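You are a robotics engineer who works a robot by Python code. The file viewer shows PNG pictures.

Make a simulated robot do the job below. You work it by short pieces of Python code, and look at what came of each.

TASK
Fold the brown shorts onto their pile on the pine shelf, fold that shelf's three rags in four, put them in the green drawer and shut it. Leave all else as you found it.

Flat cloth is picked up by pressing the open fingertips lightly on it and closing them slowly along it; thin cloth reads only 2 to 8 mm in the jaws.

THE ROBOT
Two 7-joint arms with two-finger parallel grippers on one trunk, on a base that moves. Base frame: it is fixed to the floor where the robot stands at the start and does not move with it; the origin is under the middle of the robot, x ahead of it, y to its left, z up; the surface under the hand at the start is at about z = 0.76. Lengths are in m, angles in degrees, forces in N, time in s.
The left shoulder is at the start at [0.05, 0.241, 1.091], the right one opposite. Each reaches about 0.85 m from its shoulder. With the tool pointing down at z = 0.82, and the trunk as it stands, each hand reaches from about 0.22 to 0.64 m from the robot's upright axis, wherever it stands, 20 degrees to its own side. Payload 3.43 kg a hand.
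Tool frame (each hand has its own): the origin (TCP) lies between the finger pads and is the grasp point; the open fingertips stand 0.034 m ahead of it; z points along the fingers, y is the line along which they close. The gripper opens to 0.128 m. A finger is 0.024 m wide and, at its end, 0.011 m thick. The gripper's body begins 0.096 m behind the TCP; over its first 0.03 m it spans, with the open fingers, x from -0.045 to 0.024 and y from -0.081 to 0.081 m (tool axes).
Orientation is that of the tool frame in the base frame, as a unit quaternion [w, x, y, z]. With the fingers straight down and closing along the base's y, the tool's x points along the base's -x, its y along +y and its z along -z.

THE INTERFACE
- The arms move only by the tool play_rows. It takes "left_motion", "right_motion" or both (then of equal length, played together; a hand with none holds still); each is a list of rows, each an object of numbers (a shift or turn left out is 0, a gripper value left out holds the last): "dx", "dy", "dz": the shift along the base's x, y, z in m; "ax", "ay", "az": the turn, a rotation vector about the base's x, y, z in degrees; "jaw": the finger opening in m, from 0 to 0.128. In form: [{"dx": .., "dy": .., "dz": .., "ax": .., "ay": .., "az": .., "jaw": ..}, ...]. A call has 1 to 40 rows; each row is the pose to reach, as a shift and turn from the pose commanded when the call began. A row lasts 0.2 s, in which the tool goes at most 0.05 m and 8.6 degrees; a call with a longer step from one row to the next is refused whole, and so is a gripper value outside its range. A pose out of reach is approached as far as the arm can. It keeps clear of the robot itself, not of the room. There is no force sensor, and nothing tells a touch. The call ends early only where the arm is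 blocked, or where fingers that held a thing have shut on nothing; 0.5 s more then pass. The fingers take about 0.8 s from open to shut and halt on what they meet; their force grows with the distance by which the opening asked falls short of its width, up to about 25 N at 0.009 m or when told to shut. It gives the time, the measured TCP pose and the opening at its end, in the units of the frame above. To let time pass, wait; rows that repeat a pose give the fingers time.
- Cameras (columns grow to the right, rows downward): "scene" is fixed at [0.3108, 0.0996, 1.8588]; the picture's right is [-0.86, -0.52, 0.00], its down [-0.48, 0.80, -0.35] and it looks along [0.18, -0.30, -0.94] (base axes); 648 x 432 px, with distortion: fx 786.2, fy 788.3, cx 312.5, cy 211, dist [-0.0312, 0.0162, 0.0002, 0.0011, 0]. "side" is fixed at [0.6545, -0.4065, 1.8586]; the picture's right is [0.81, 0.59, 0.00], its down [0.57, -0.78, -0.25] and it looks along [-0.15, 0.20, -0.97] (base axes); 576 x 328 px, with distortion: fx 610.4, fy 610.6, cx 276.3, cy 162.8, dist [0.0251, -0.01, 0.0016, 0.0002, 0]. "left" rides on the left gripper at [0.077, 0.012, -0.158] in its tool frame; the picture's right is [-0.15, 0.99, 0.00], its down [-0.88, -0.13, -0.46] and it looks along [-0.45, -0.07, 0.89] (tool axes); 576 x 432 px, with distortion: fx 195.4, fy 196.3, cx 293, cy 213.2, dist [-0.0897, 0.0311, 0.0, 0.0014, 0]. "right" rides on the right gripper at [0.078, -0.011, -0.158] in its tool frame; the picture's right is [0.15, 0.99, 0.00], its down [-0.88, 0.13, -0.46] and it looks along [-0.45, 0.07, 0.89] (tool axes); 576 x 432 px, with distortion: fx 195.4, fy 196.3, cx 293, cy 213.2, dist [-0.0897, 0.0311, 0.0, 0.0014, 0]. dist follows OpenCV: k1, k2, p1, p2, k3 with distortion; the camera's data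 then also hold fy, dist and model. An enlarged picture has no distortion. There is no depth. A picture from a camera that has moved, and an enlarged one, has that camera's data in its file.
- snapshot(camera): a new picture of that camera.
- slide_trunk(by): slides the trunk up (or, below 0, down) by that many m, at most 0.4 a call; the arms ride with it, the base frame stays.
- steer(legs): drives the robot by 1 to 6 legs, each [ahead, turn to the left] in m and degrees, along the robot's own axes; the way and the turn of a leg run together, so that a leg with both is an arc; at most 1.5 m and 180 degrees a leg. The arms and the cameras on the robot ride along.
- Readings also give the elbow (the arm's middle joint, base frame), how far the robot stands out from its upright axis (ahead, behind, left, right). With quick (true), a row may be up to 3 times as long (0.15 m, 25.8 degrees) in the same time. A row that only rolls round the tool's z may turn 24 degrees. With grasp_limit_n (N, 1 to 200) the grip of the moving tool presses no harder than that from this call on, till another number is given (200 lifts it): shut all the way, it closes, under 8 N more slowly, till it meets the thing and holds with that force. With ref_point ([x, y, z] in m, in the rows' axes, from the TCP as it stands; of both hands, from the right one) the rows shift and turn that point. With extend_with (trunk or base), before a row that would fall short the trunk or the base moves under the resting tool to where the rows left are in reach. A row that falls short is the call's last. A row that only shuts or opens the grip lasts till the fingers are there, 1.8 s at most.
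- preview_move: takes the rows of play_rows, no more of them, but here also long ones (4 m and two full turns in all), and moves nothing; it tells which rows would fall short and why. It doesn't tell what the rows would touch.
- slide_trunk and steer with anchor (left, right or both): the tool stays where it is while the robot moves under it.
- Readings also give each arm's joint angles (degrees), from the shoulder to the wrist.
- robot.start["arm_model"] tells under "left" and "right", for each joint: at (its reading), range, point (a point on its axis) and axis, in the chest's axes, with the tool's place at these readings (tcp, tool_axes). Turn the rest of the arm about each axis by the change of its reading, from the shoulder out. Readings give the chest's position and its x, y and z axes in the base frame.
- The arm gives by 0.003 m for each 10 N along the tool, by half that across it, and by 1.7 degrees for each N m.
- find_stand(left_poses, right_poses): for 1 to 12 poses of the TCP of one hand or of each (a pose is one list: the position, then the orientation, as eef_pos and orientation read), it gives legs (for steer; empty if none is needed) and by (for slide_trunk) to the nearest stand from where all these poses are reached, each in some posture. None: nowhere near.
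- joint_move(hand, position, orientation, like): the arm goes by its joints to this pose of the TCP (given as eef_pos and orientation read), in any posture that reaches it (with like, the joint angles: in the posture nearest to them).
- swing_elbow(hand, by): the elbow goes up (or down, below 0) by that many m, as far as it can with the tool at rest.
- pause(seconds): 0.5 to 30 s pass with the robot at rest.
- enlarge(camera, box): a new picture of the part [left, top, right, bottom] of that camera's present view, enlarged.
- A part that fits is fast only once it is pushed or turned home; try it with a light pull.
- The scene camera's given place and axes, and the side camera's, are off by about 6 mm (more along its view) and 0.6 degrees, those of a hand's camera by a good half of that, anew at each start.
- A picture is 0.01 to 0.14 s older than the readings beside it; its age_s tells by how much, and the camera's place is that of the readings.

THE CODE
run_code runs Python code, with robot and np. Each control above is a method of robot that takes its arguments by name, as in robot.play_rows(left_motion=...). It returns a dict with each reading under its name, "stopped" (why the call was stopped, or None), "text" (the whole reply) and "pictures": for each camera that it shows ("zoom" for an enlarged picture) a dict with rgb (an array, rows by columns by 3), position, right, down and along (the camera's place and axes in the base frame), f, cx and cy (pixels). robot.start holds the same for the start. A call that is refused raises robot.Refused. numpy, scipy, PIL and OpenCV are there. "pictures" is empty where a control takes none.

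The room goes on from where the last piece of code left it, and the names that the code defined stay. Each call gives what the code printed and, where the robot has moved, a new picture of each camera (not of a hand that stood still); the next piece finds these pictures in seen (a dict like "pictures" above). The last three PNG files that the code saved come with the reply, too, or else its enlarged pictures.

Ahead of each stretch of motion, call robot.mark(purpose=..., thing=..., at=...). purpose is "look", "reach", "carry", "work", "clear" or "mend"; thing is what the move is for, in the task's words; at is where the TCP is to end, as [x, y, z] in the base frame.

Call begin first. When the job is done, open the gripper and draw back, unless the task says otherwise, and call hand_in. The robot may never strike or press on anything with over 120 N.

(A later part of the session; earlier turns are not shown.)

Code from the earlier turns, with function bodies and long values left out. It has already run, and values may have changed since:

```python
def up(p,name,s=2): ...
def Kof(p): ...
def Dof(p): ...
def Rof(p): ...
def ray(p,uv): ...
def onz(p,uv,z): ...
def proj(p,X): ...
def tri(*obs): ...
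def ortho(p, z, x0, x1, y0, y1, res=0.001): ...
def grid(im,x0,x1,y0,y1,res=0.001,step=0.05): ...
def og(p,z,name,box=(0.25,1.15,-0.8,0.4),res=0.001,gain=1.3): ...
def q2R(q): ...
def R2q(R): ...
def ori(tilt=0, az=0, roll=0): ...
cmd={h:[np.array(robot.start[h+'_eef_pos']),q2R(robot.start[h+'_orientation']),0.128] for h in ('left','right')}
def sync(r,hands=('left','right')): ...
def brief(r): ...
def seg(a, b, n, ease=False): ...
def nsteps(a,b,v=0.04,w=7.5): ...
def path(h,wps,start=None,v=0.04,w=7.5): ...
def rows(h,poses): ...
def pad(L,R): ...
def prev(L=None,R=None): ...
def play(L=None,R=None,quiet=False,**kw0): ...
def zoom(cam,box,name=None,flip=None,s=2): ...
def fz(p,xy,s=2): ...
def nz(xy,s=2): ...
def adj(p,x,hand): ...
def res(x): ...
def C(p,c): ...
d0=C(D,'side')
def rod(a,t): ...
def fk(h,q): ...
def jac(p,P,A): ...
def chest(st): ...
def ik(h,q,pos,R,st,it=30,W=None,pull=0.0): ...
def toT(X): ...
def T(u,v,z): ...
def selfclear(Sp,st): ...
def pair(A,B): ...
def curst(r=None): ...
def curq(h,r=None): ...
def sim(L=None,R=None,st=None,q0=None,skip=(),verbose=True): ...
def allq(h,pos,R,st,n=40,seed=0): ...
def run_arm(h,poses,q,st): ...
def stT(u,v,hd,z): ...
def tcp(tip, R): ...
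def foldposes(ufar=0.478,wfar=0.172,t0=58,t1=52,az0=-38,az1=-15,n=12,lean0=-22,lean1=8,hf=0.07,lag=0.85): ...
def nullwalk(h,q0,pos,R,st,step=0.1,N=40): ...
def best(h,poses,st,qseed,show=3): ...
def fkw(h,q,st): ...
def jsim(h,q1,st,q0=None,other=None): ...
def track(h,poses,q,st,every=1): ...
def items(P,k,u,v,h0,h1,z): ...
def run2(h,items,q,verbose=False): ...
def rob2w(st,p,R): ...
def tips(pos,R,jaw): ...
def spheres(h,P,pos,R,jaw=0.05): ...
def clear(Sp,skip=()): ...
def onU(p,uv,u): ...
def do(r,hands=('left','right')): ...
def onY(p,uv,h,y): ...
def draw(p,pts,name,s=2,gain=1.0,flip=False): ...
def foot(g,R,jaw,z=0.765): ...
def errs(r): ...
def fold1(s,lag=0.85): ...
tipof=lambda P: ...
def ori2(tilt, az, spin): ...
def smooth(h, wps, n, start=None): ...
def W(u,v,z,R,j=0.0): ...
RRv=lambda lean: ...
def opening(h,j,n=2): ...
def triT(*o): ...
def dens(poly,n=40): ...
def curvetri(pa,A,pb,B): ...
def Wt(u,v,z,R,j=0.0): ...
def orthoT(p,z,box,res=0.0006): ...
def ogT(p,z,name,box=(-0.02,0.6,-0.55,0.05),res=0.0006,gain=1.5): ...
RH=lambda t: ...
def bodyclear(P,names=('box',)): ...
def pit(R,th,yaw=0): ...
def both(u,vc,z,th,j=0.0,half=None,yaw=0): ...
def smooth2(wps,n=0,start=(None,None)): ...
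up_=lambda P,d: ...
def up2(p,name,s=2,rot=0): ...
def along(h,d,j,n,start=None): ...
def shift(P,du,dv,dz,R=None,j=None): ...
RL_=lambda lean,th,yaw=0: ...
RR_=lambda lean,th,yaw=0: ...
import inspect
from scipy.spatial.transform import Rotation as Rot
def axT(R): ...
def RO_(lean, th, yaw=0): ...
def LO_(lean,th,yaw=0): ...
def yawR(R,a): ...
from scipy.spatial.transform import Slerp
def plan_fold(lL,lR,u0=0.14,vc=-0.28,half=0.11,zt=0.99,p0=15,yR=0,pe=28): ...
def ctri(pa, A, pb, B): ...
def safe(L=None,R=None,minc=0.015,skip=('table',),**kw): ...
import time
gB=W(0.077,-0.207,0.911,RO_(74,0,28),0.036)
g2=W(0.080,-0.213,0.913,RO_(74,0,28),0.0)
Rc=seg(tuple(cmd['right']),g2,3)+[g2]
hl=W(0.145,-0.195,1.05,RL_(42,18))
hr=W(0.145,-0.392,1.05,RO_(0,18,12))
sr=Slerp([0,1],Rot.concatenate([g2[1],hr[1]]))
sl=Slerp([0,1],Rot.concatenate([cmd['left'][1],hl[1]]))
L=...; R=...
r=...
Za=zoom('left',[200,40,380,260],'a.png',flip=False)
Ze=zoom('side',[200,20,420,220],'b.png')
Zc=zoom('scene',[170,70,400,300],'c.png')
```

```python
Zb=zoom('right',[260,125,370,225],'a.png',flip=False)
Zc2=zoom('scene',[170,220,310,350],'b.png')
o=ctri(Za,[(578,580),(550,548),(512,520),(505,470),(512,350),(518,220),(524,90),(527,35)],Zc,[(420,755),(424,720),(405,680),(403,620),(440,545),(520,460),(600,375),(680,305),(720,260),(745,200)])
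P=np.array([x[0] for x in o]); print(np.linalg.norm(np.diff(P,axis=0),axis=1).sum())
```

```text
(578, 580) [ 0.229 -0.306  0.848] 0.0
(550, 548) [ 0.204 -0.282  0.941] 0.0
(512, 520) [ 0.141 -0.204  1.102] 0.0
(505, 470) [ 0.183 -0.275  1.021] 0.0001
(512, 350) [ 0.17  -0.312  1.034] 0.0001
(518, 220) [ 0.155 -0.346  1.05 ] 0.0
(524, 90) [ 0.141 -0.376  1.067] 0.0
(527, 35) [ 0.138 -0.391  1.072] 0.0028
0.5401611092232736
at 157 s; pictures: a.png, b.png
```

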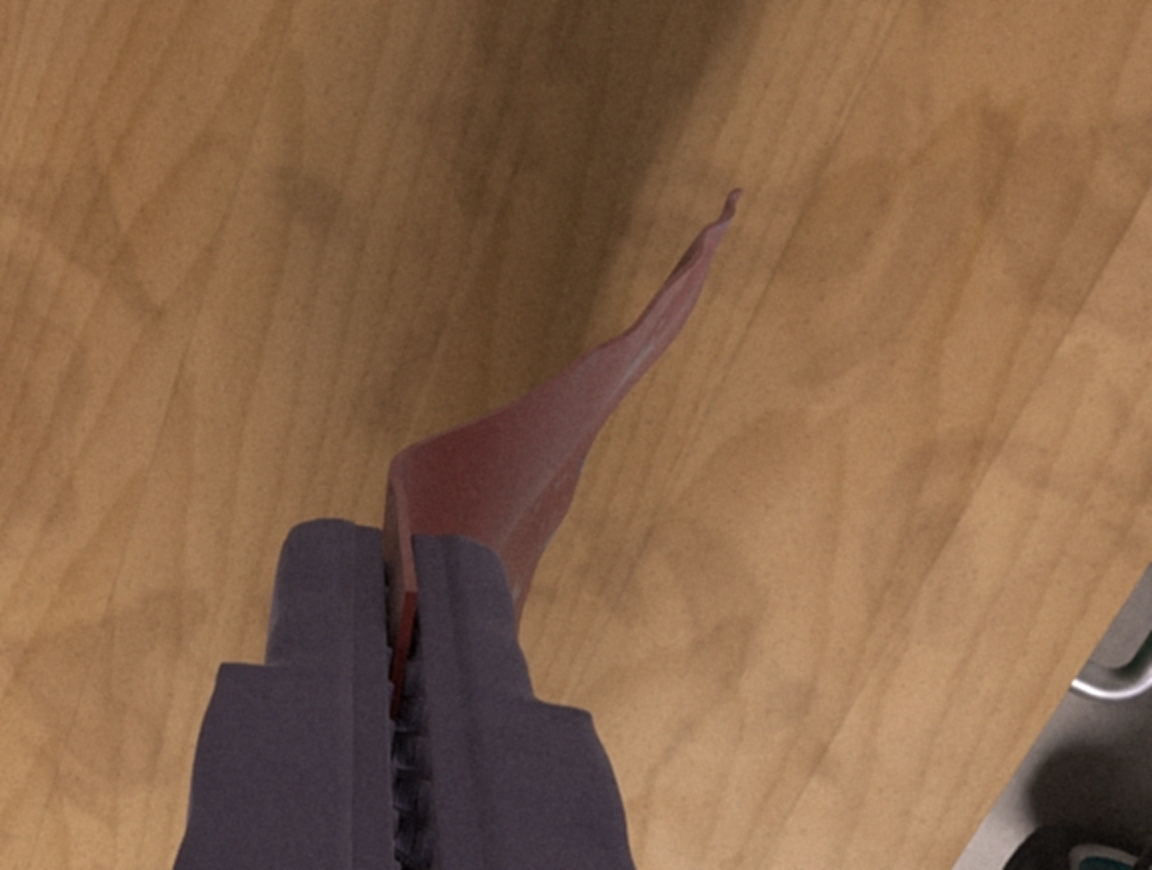

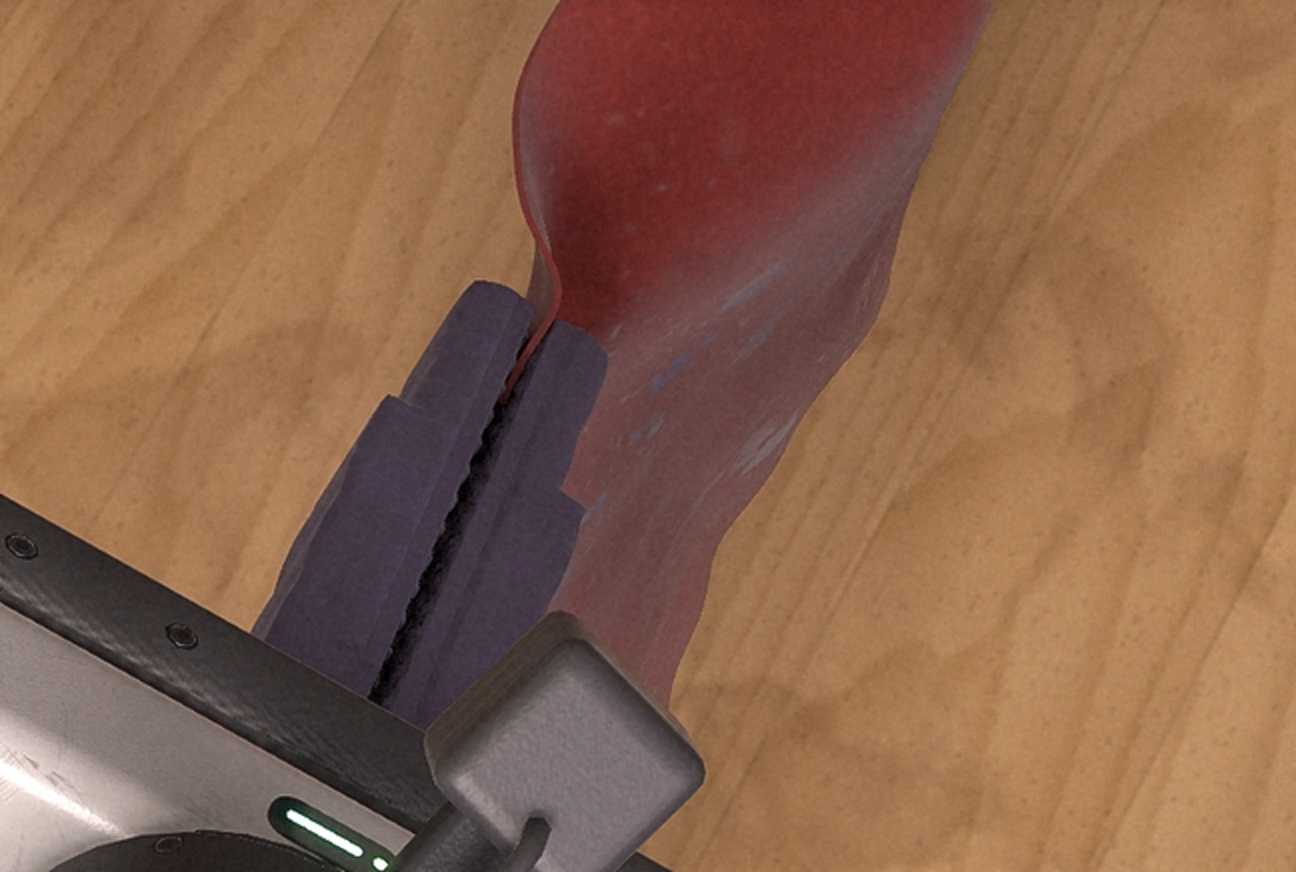

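```python
Cc=triT((Ze,nz((424,605))),(Zb,nz((738,190))));print(Cc)
for z in [0.82,0.83,0.84]: print(toT(onz(Za,nz((779,763)),z)).round(3))
def PP(u,z,th,vl=-0.192,vr=-0.405,ll=42,j=0.0): return (W(u,vl,z,RL_(ll,th),j),W(u,vr,z,RO_(0,th,12),j))
L,R=smooth2([PP(0.125,1.005,16),PP(0.14,0.975,16),PP(0.20,0.925,18),PP(0.265,0.872,20)])
q,_=sim(L=L,R=R)
L2,R2=smooth2([PP(0.22,0.835,24),PP(0.16,0.80,28),PP(0.13,0.778,28)],start=(L[-1],R[-1]))
q,_=sim(L=L2,R=R2,q0=q)
```

```text
(array([ 0.1427, -0.4221,  0.8452]), array([0.0065, 0.0065]))
[ 0.133 -0.18   0.82 ]
[ 0.131 -0.178  0.83 ]
[ 0.13  -0.177  0.84 ]
{'l.shelf': (0.041, 6), 'r.shelf': (0.025, 5)} n 7
  q {'left': array([ 69.,  42., -91.,  94., -90.,  32., -51.]), 'right': array([ 107.,   34., -133.,   99.,  -99.,   43.,  145.])}
{'r.lim': (3.107, 1), 'r.wallR': (0.035, 4)} n 5
  q {'left': array([  40.,   49.,  -87.,  112., -153.,   25.,  -15.]), 'right': array([  66.,   55., -109.,  124., -155.,   58.,  168.])}
at 157 s; pictures: none, as the robot has not moved
```

```python
L,R=smooth2([PP(0.128,1.005,16),PP(0.135,0.975,16),PP(0.195,0.922,18),PP(0.252,0.872,20)],n=11)
q=safe(L=L,R=R)
robot.mark(purpose='work',thing='red rag',at=[float(x) for x in R[-1][0]])
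r=play(L=L,R=R)
Za=zoom('left',[220,20,460,280],'a.png',flip=False)
Ze=zoom('side',[200,20,420,220],'b.png')
Zc=zoom('scene',[130,50,400,320],'c.png')
```

```text
{'r.shelf': (0.033, 9)} n 11
  q {'left': array([ 69.,  43., -92.,  97., -94.,  31., -48.]), 'right': array([ 108.,   35., -133.,  103., -102.,   43.,  148.])}
t 160.1 stopped None base [0.092, -0.0794, 1.5] chest [0.0888, -0.0802, 1.2273] out [0.56, 0.28, 0.5, 0.5]
  left [0.6053, -0.0117, 0.897] z_t [ 0.3  -0.65 -0.7 ] gap 0.0018 elbow [0.349, 0.366, 1.136] q [67.7, 43.3, -90.1, 96.8, -93.7, 32.7, -48.3]
  right [0.6201, -0.2503, 0.9048] z_t [ 0.33  0.1  -0.94] gap 0.0021 elbow [0.398, -0.497, 1.264] q [101.1, 39.4, -123.6, 102.5, -105.2, 49.4, 145.6]
at 160 s; pictures: scene, right, left, side, a.png, b.png, c.png
```

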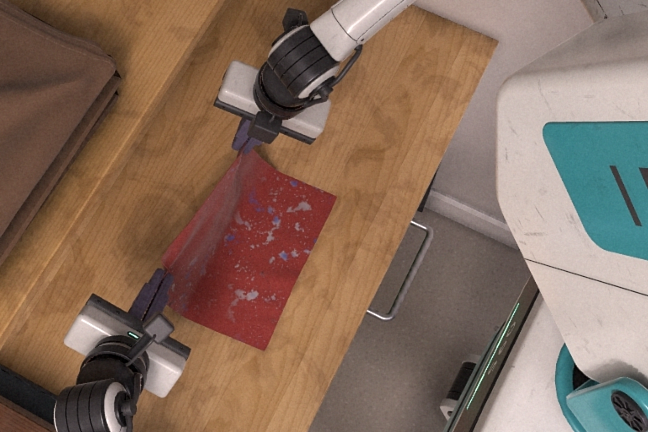

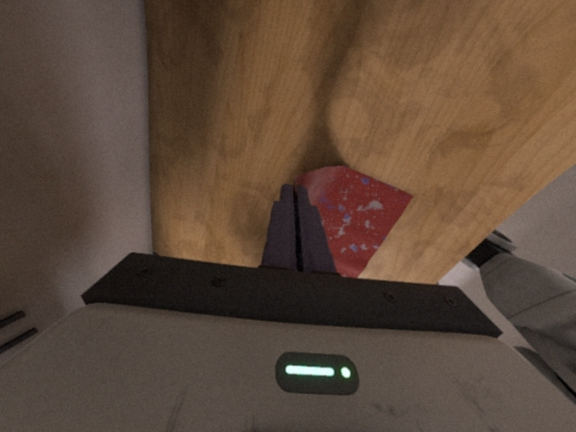

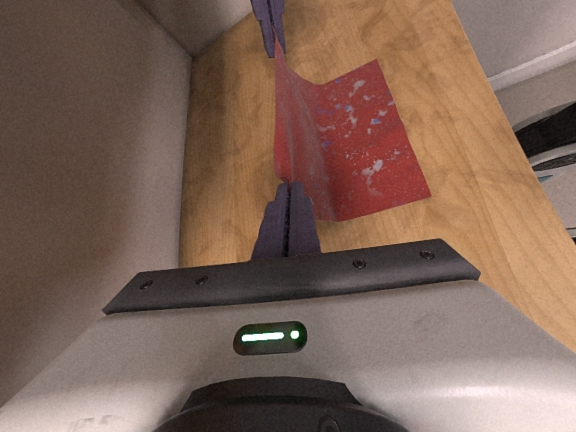

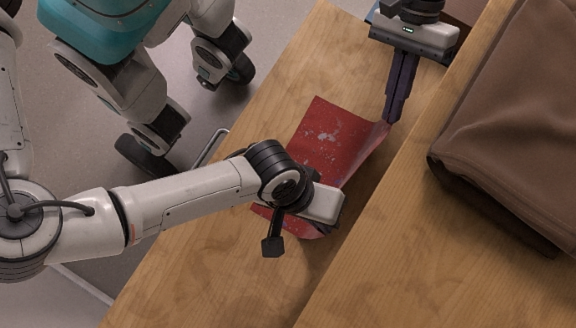

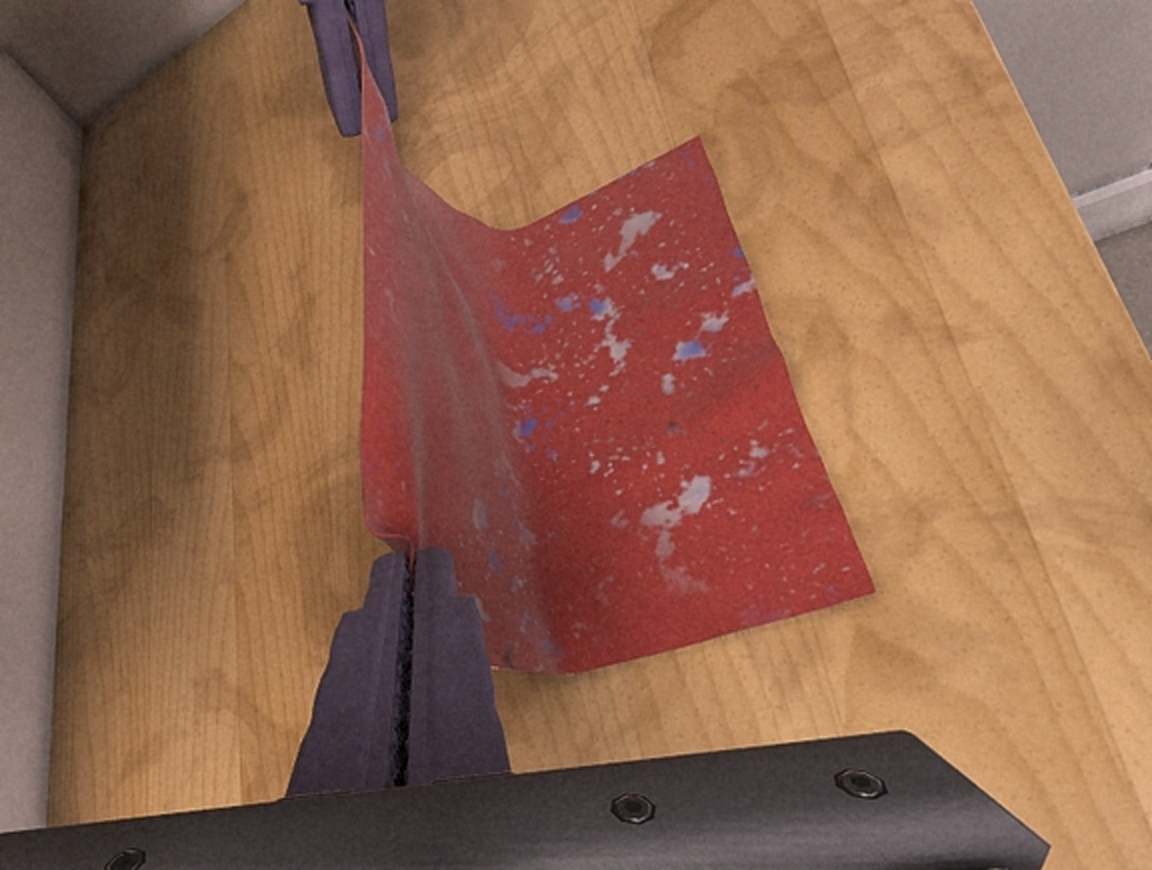

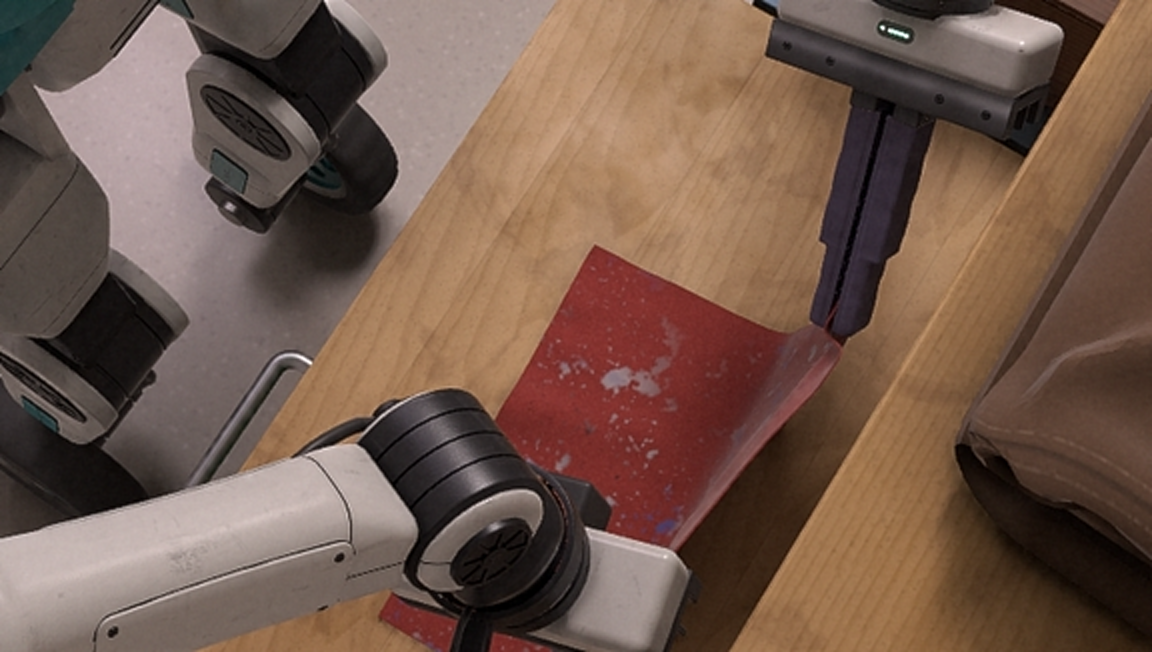

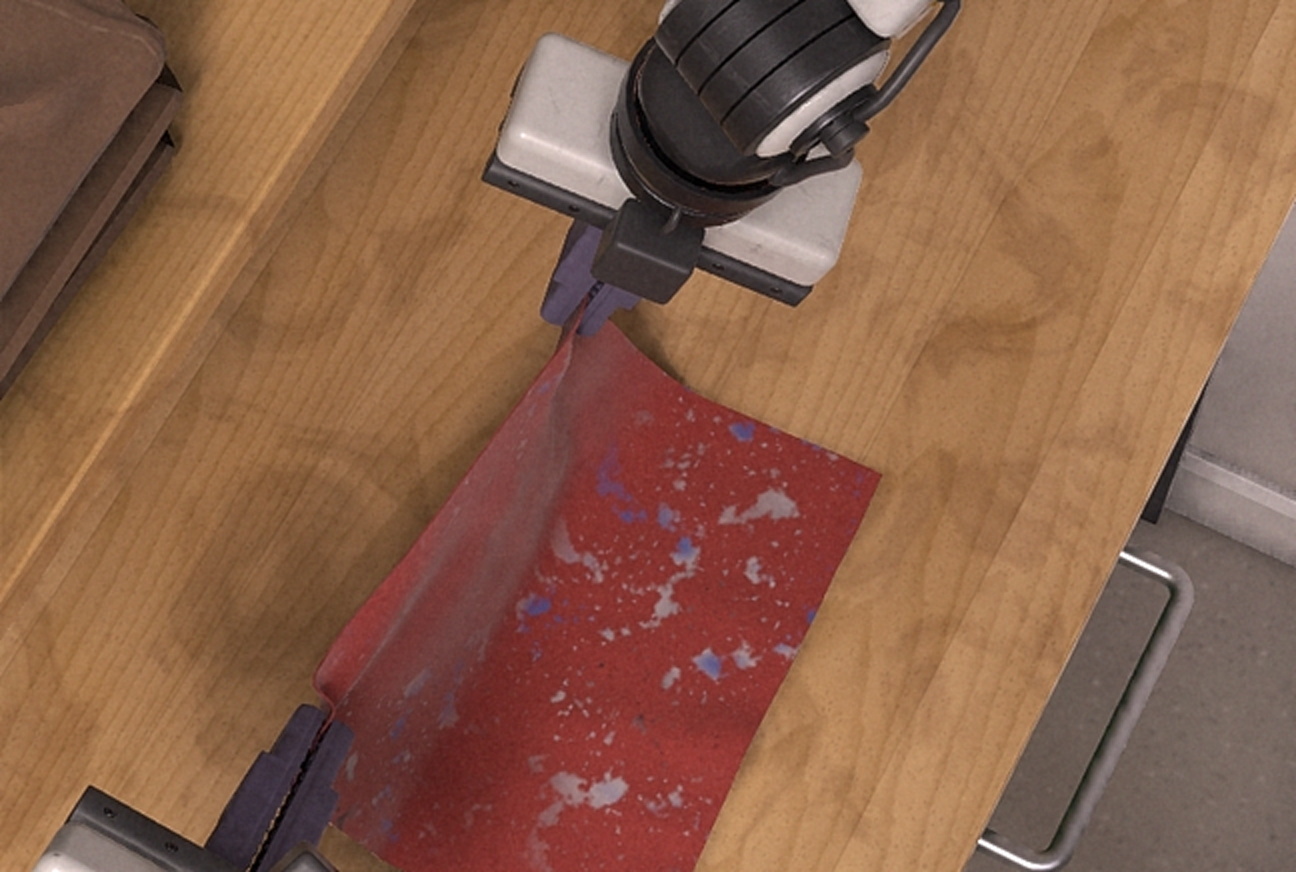

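```python
print('C',toT(onz(Zc,nz((881,474)),0.763)).round(4),toT(onz(Ze,nz((379,620)),0.763)).round(4),toT(onz(Za,nz((699,136)),0.763)).round(4))
print('D',toT(onz(Ze,nz((595,246)),0.763)).round(4),toT(onz(Za,nz((874,592)),0.763)).round(4))
def PQ(ul,ur,z,th,vl=-0.196,vr=-0.408,ll=42,j=0.0,yR=14): return (W(ul,vl,z,RL_(ll,th),j),W(ur,vr,z,RO_(0,th,yR),j))
L2,R2=smooth2([PQ(0.215,0.22,0.855,23),PQ(0.16,0.172,0.815,27),PQ(0.128,0.145,0.779,28)],n=8)
q,d=sim(L=L2,R=R2); print(d['l.table'],d['r.table'],d['l.box'])
```

```text
C [ 0.1228 -0.4434  0.763 ] [ 0.1171 -0.4238  0.763 ] [ 0.1158 -0.4393  0.763 ]
D [ 0.1053 -0.1702  0.763 ] [ 0.1036 -0.1863  0.763 ]
{'r.lim': (1.875, 6), 'r.wallR': (0.041, 7)} n 8
  q {'left': array([  40.,   48.,  -86.,  112., -154.,   26.,  -15.]), 'right': array([  76.,   52., -120.,  121., -153.,   52.,  170.])}
(0.06, 7) (0.081, 7) (0.058, 6)
at 160 s; pictures: none, as the robot has not moved
```

```python
def tipm(h,r):
    R=Rot.from_quat(np.r_[r[h+'_orientation'][1:],r[h+'_orientation'][0]]); return np.array(r[h+'_eef_pos'])+R.apply([0,0,0.034])
tl,tr=tipm('left',r),tipm('right',r)
print(toT(tl),toT(tr))
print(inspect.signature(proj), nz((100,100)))
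for nm,Z in [('side',Ze),('scene',Zc),('left',Za)]:
    print(nm,[ (np.array(proj(Z,X))*2).round(0) for X in (tl,tr)])
print({k:v for k,v in Ze.items() if k!='rgb'})
print({k:v for k,v in d0.items() if k!='rgb'})
```

```text
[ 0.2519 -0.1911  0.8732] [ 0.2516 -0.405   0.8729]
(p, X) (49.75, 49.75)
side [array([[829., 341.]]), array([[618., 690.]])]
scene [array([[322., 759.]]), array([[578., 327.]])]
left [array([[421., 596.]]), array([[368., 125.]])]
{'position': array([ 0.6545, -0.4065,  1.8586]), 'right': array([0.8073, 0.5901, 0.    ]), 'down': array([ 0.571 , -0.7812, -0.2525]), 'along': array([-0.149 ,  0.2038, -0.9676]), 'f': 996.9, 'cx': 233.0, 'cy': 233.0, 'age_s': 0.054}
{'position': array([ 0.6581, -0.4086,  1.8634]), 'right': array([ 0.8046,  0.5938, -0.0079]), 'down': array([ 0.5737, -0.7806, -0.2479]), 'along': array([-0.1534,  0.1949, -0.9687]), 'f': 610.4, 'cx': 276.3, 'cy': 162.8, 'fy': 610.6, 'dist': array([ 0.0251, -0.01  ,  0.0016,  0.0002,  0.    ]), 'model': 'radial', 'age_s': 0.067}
at 160 s; pictures: none, as the robot has not moved
```

```python
def zc(cam,box,name=None): return C(zoom(cam,box,name or 'tmp.png',flip=False),cam)
Ze_,Zc_,Za_=C(Ze,'side'),C(Zc,'scene'),C(Za,'left')
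for nm,Z in [('side',Ze_),('scene',Zc_),('left',Za_)]:
    print(nm,[ (np.array(proj(Z,X))*2).round(0) for X in (tl,tr)], Z['position'])
print('C',toT(onz(Zc_,nz((881,474)),0.763)).round(4),toT(onz(Ze_,nz((379,620)),0.763)).round(4),toT(onz(Za_,nz((699,136)),0.763)).round(4))
print('D',toT(onz(Ze_,nz((595,246)),0.763)).round(4),toT(onz(Za_,nz((874,592)),0.763)).round(4))
print(triT((Zc_,nz((881,474))),(Ze_,nz((379,620))),(Za_,nz((699,136)))), triT((Ze_,nz((595,246))),(Za_,nz((874,592)))))
```

```text
side [array([[842., 329.]]), array([[631., 675.]])] [ 0.6581 -0.4086  1.8634]
scene [array([[312., 736.]]), array([[568., 301.]])] [0.3086 0.0966 1.854 ]
left [array([[420., 593.]]), array([[368., 128.]])] [0.5321 0.0326 1.0555]
C [ 0.1145 -0.434   0.763 ] [ 0.1147 -0.4352  0.763 ] [ 0.1143 -0.4403  0.763 ]
D [ 0.102  -0.1814  0.763 ] [ 0.1017 -0.1852  0.763 ]
(array([ 0.1148, -0.4347,  0.7664]), array([0.002 , 0.0009, 0.0013])) (array([ 0.1032, -0.1837,  0.7695]), array([0.0002, 0.0002]))
at 160 s; pictures: none, as the robot has not moved
```

```python
L2,R2=smooth2([PQ(0.212,0.218,0.858,23,-0.195,-0.409,yR=15),PQ(0.150,0.172,0.822,26,-0.198,-0.413,yR=18),(W(0.108,-0.200,0.783,RL_(42,27)),W(0.139,-0.415,0.776,RO_(0,26,20)))],n=8)
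q=safe(L=L2,R=R2)
r=play(L=L2,R=R2)
Za=zc('left',[200,10,420,250],'a.png')
Ze=zc('side',[200,50,400,250],'b.png')
Zc=zc('scene',[150,130,390,380],'c.png')
```

```text
{'l.lim': (7.251, 7), 'r.lim': (5.448, 7), 'r.wallR': (0.042, 7)} n 8
  q {'left': array([  38.,   49.,  -86.,  116., -157.,   28.,  -12.]), 'right': array([  85.,   52., -130.,  120., -150.,   44.,  167.])}
t 163.0 stopped None base [0.092, -0.0794, 1.5] chest [0.0889, -0.0802, 1.2264] out [0.44, 0.28, 0.52, 0.56]
  left [0.459, -0.0316, 0.807] z_t [ 0.38 -0.64 -0.67] gap 0.0018 elbow [0.264, 0.386, 1.055] q [38.3, 48.9, -85.7, 116.5, -155.6, 28.9, -12.3]
  right [0.5067, -0.2718, 0.8088] z_t [ 0.4   0.18 -0.9 ] gap 0.0021 elbow [0.323, -0.566, 1.161] q [71.5, 57.2, -112.3, 120.5, -146.4, 49.6, 154.0]
at 163 s; pictures: scene, right, left, side, a.png, b.png, c.png
```

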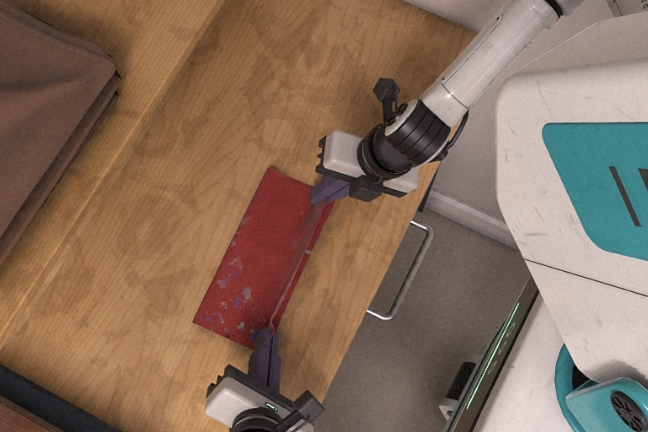

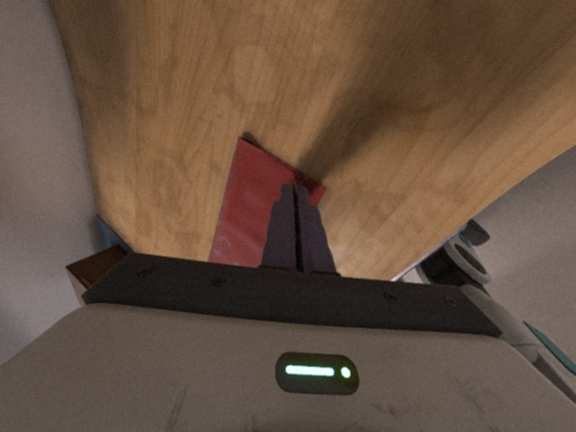

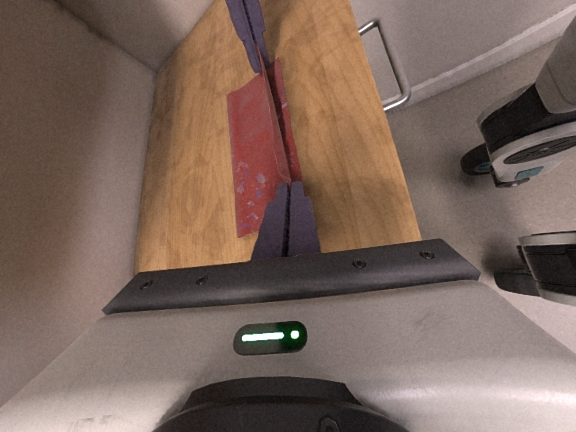

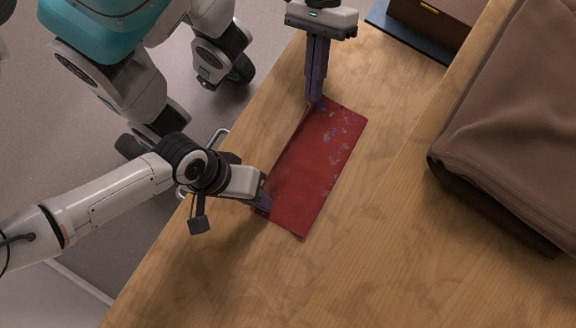

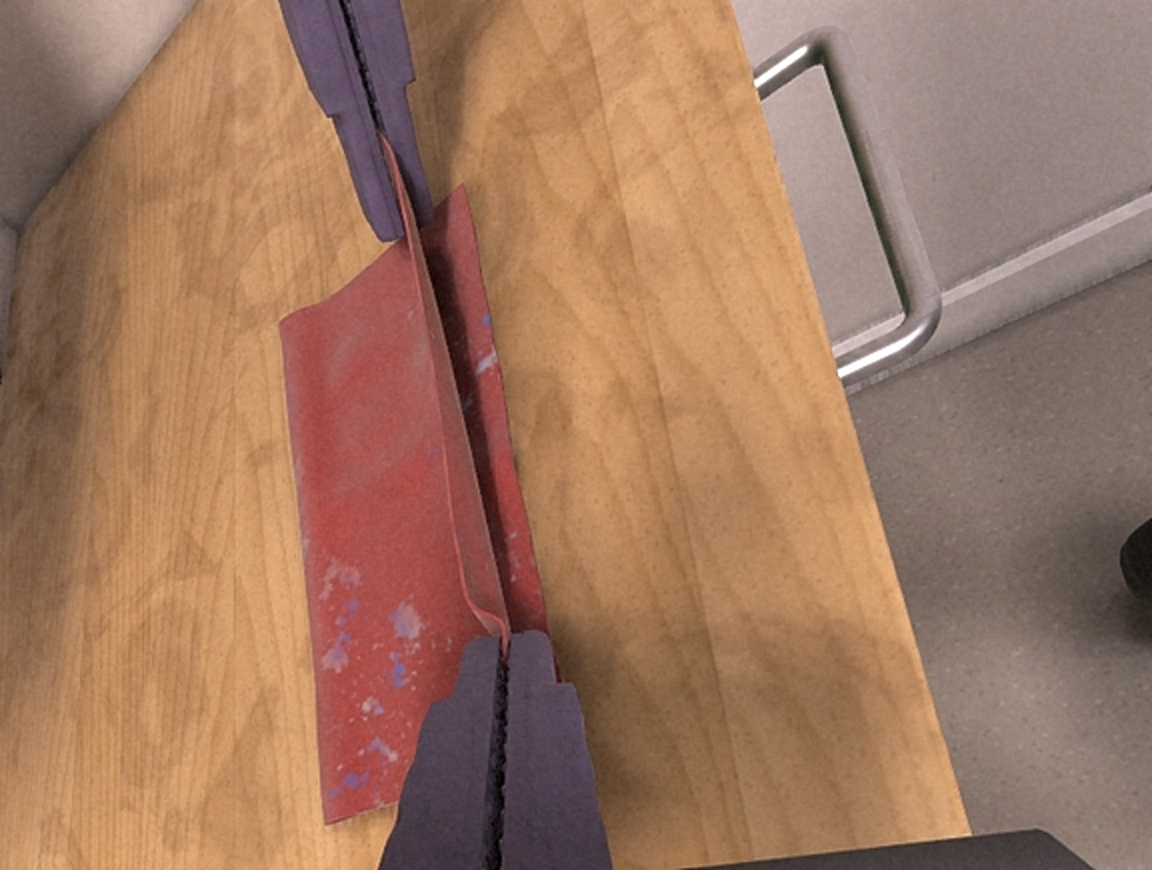

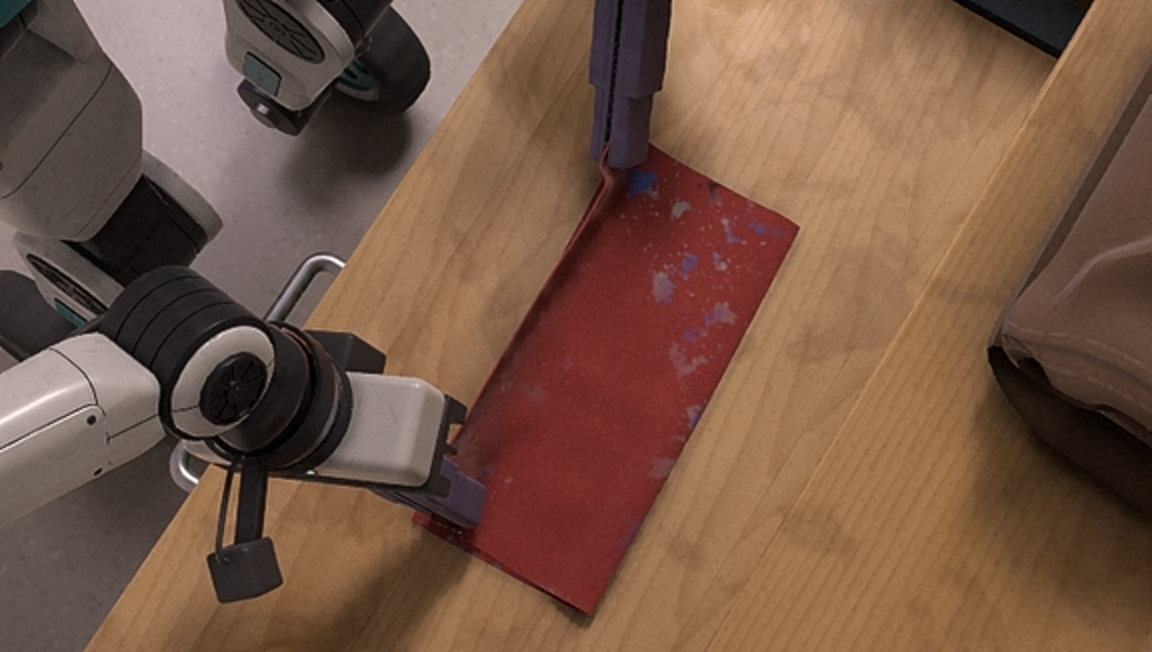

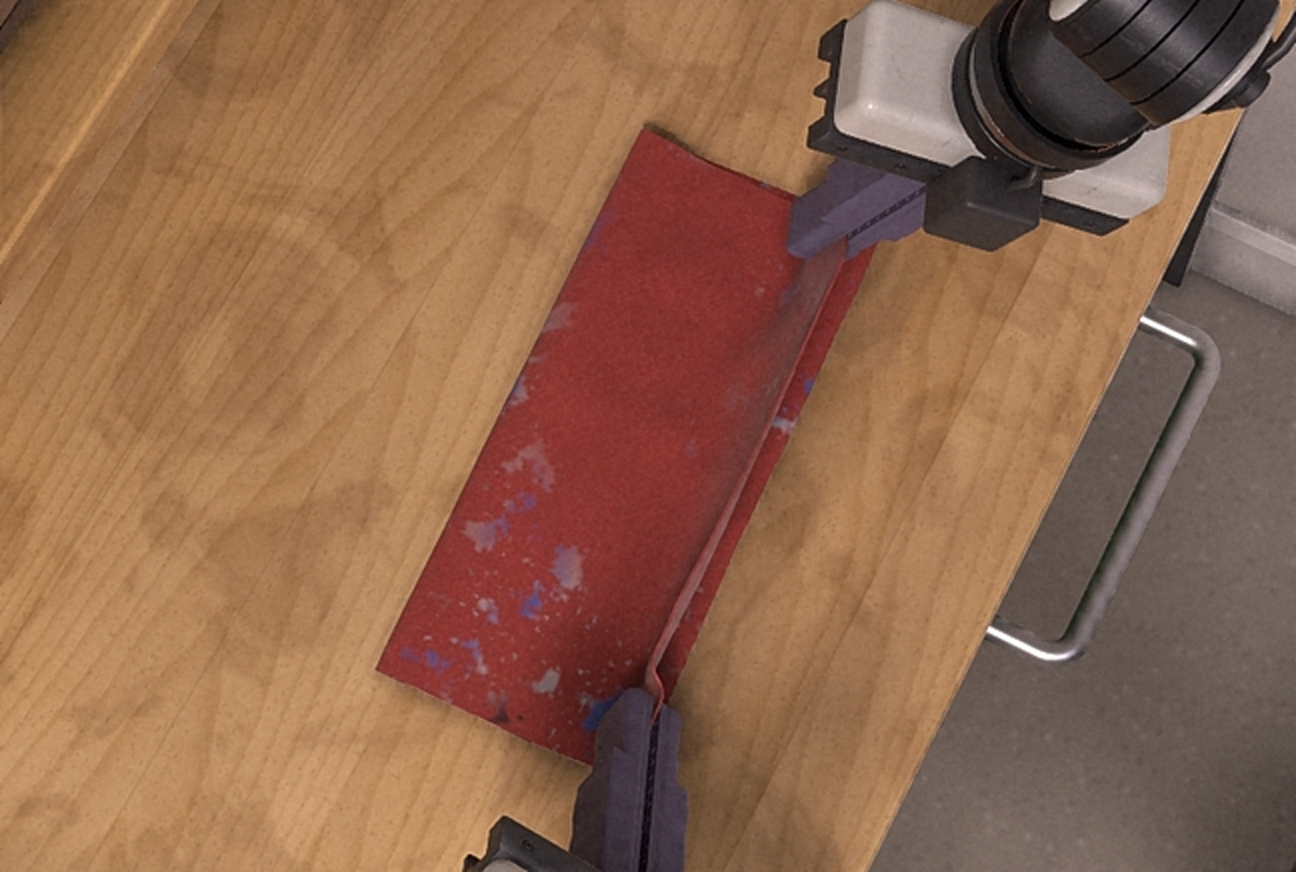

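```python
print(triT((Zc,nz((377,668))),(Ze,nz((798,227))),(Za,nz((325,823)))))
print(triT((Zc,nz((645,130))),(Ze,nz((591,613))),(Za,nz((280,322)))))
print(toT(onz(Ze,nz((412,521)),0.763)),toT(onz(Za,nz((462,184)),0.763)),toT(onz(Zc,nz((668,698)),0.763)))
```

```text
(array([ 0.2115, -0.1729,  0.7696]), array([0.0005, 0.0004, 0.0002]))
(array([ 0.2251, -0.427 ,  0.7744]), array([0.0009, 0.0015, 0.001 ]))
[ 0.1146 -0.4344  0.763 ] [ 0.1177 -0.4424  0.763 ] [ 0.1031 -0.2153  0.763 ]
at 163 s; pictures: none, as the robot has not moved
```

```python
def RV(lean,pitch,yaw=0):
    # closing along V, camera forward; lean>0: fingers point to +V (left), pitch>0: fingers point forward
    B=Rot.from_matrix(np.array([[1,0,0],[0,-1,0],[0,0,-1]]).T)
    return Rot.from_euler('z',4.3+yaw,degrees=True)*Rot.from_euler('x',lean,degrees=True)*Rot.from_euler('y',-pitch,degrees=True)*B
print(axT(RV(0,0)),axT(RV(30,0)),axT(RV(0,20)))
cl,cr=tuple(cmd['left']),tuple(cmd['right'])
oL=(cl[0],cl[1],0.018); oR=(cr[0],cr[1],0.018)
def back(P,d,j=None,dz=0,du=0): return (P[0]-P[1].apply([0,0,d])+np.array([du,0,dz]),P[1],P[2] if j is None else j)
hov=W(0.165,-0.304,0.81,RV(0,10,3),0.05)
sr=Slerp([0,1],Rot.concatenate([cr[1],hov[1]]))
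L,R=smooth2([(back(oL,0.035,du=-0.006),back(oR,0.04,du=-0.008)),(W(0.075,-0.135,0.86,RL_(46,24),0.03),W(0.125,-0.37,0.835,sr(0.5),0.035)),(W(0.07,-0.10,0.90,RL_(50,20),0.04),hov)],start=(oL,oR))
q,_=sim(L=[oL]*2+L,R=[oR]*2+R)
for v0 in (-0.76,-0.60):
  for ln in (-25,-35):
    g=Wt(0.17,-0.304,0.762,RV(0,10,3),0)
    R3=smooth('right',[g,W(0.16,-0.31,0.85,RV(0,10,3)),W(0.10,(v0-0.3)/2,0.91,RV(ln/2,10)),W(0.08,v0,0.875,RV(ln,10)),W(0.08,v0+0.055,0.825,RV(ln-5,10)),W(0.08,v0+0.11,0.78,RV(ln-10,10))],0,start=hov)
    print(v0,ln); q3,d=sim(L=[L[-1]]*len(R3),R=R3,q0=q); print(d['r.table'],d['r.wallR'])
```

```text
[[ 1. -0.  0.]
 [-0. -1.  0.]
 [ 0.  0. -1.]] [[ 1.   -0.   -0.  ]
 [ 0.   -0.87 -0.5 ]
 [-0.    0.5  -0.87]] [[ 0.94 -0.    0.34]
 [ 0.   -1.    0.  ]
 [ 0.34  0.   -0.94]]
{'l.lim': (7.326, 2), 'r.wallR': (0.012, 2)} n 12
  q {'left': array([  69.,   79., -106.,  132.,  -85.,   17.,  -66.]), 'right': array([  90.,   24., -118.,  103., -108.,   61.,   81.])}
-0.76 -25
{'r.lim': (3.906, 18), 'r.wallR': (-0.025, 14)} n 21
  q {'left': array([  69.,   79., -106.,  132.,  -85.,   17.,  -66.]), 'right': array([  91.,   53., -141.,  115., -138.,   77.,   78.])}
(0.074, 20) (-0.025, 14)
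-0.76 -35
{'r.lim': (2.109, 16), 'r.wallR': (-0.022, 15)} n 21
  q {'left': array([  69.,   79., -106.,  132.,  -85.,   17.,  -66.]), 'right': array([  85.,   44., -140.,  112., -137.,   87.,   84.])}
(0.059, 20) (-0.022, 15)
-0.6 -25
{'r.lim': (9.817, 12), 'r.wallR': (0.01, 11)} n 17
  q {'left': array([  69.,   79., -106.,  132.,  -85.,   17.,  -66.]), 'right': array([  84.,   25., -132.,  113., -123.,   89.,   95.])}
(0.074, 16) (0.01, 11)
-0.6 -35
{'r.lim': (7.057, 12), 'r.wallR': (0.044, 11)} n 17
  q {'left': array([  69.,   79., -106.,  132.,  -85.,   17.,  -66.]), 'right': array([  81.,   16., -133.,  106., -118.,   96.,   97.])}
(0.059, 16) (0.044, 11)
at 163 s; pictures: none, as the robot has not moved
```

```python
def bk(P,d,j=None,du=0,dv=0,dz=0):
    return shift((P[0]-P[1].apply([0,0,d]),P[1],P[2] if j is None else j),du,dv,dz)
hov=W(0.168,-0.304,0.805,RV(0,8,3),0.05)
sr=Slerp([0,1],Rot.concatenate([cr[1],hov[1]]))
L,R=smooth2([(bk(oL,0.035,du=-0.006),shift(oR,-0.018,0.002,0.036,R=sr(0.08))),(W(0.075,-0.135,0.86,RL_(46,24),0.03),W(0.13,-0.36,0.83,sr(0.55),0.035)),(W(0.07,-0.10,0.90,RL_(50,20),0.04),hov)],start=(oL,oR))
L=[oL]*2+L; R=[oR]*2+R
q=safe(L=L,R=R)
robot.mark(purpose='clear',thing='red rag',at=[float(x) for x in R[4][0]])
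r=play(L=L[:5],R=R[:5],quiet=True) if False else None
r=play(L=L,R=R)
Za=zc('left',[180,60,420,270],'a.png')
Zb=zc('right',[150,90,450,290],'b.png')
Zc=zc('scene',[150,130,390,380],'c.png')
```

```text
{'l.lim': (7.306, 2), 'r.wallR': (0.019, 2)} n 12
  q {'left': array([  69.,   79., -106.,  132.,  -85.,   17.,  -66.]), 'right': array([  90.,   23., -118.,  100., -105.,   60.,   78.])}
t 166.3 stopped None base [0.092, -0.0794, 1.5] chest [0.0888, -0.0804, 1.2273] out [0.52, 0.28, 0.6, 0.41]
  left [0.4178, 0.0699, 0.9223] z_t [ 0.28 -0.74 -0.61] gap 0.0399 elbow [0.186, 0.465, 1.186] q [56.5, 80.0, -92.8, 132.1, -88.2, 19.3, -63.7]
  right [0.5356, -0.1529, 0.8407] z_t [ 0.13  0.02 -0.99] gap 0.05 elbow [0.44, -0.417, 1.211] q [88.6, 23.1, -116.8, 100.0, -105.0, 61.2, 76.6]
at 166 s; pictures: scene, right, left, side, a.png, b.png, c.png
```

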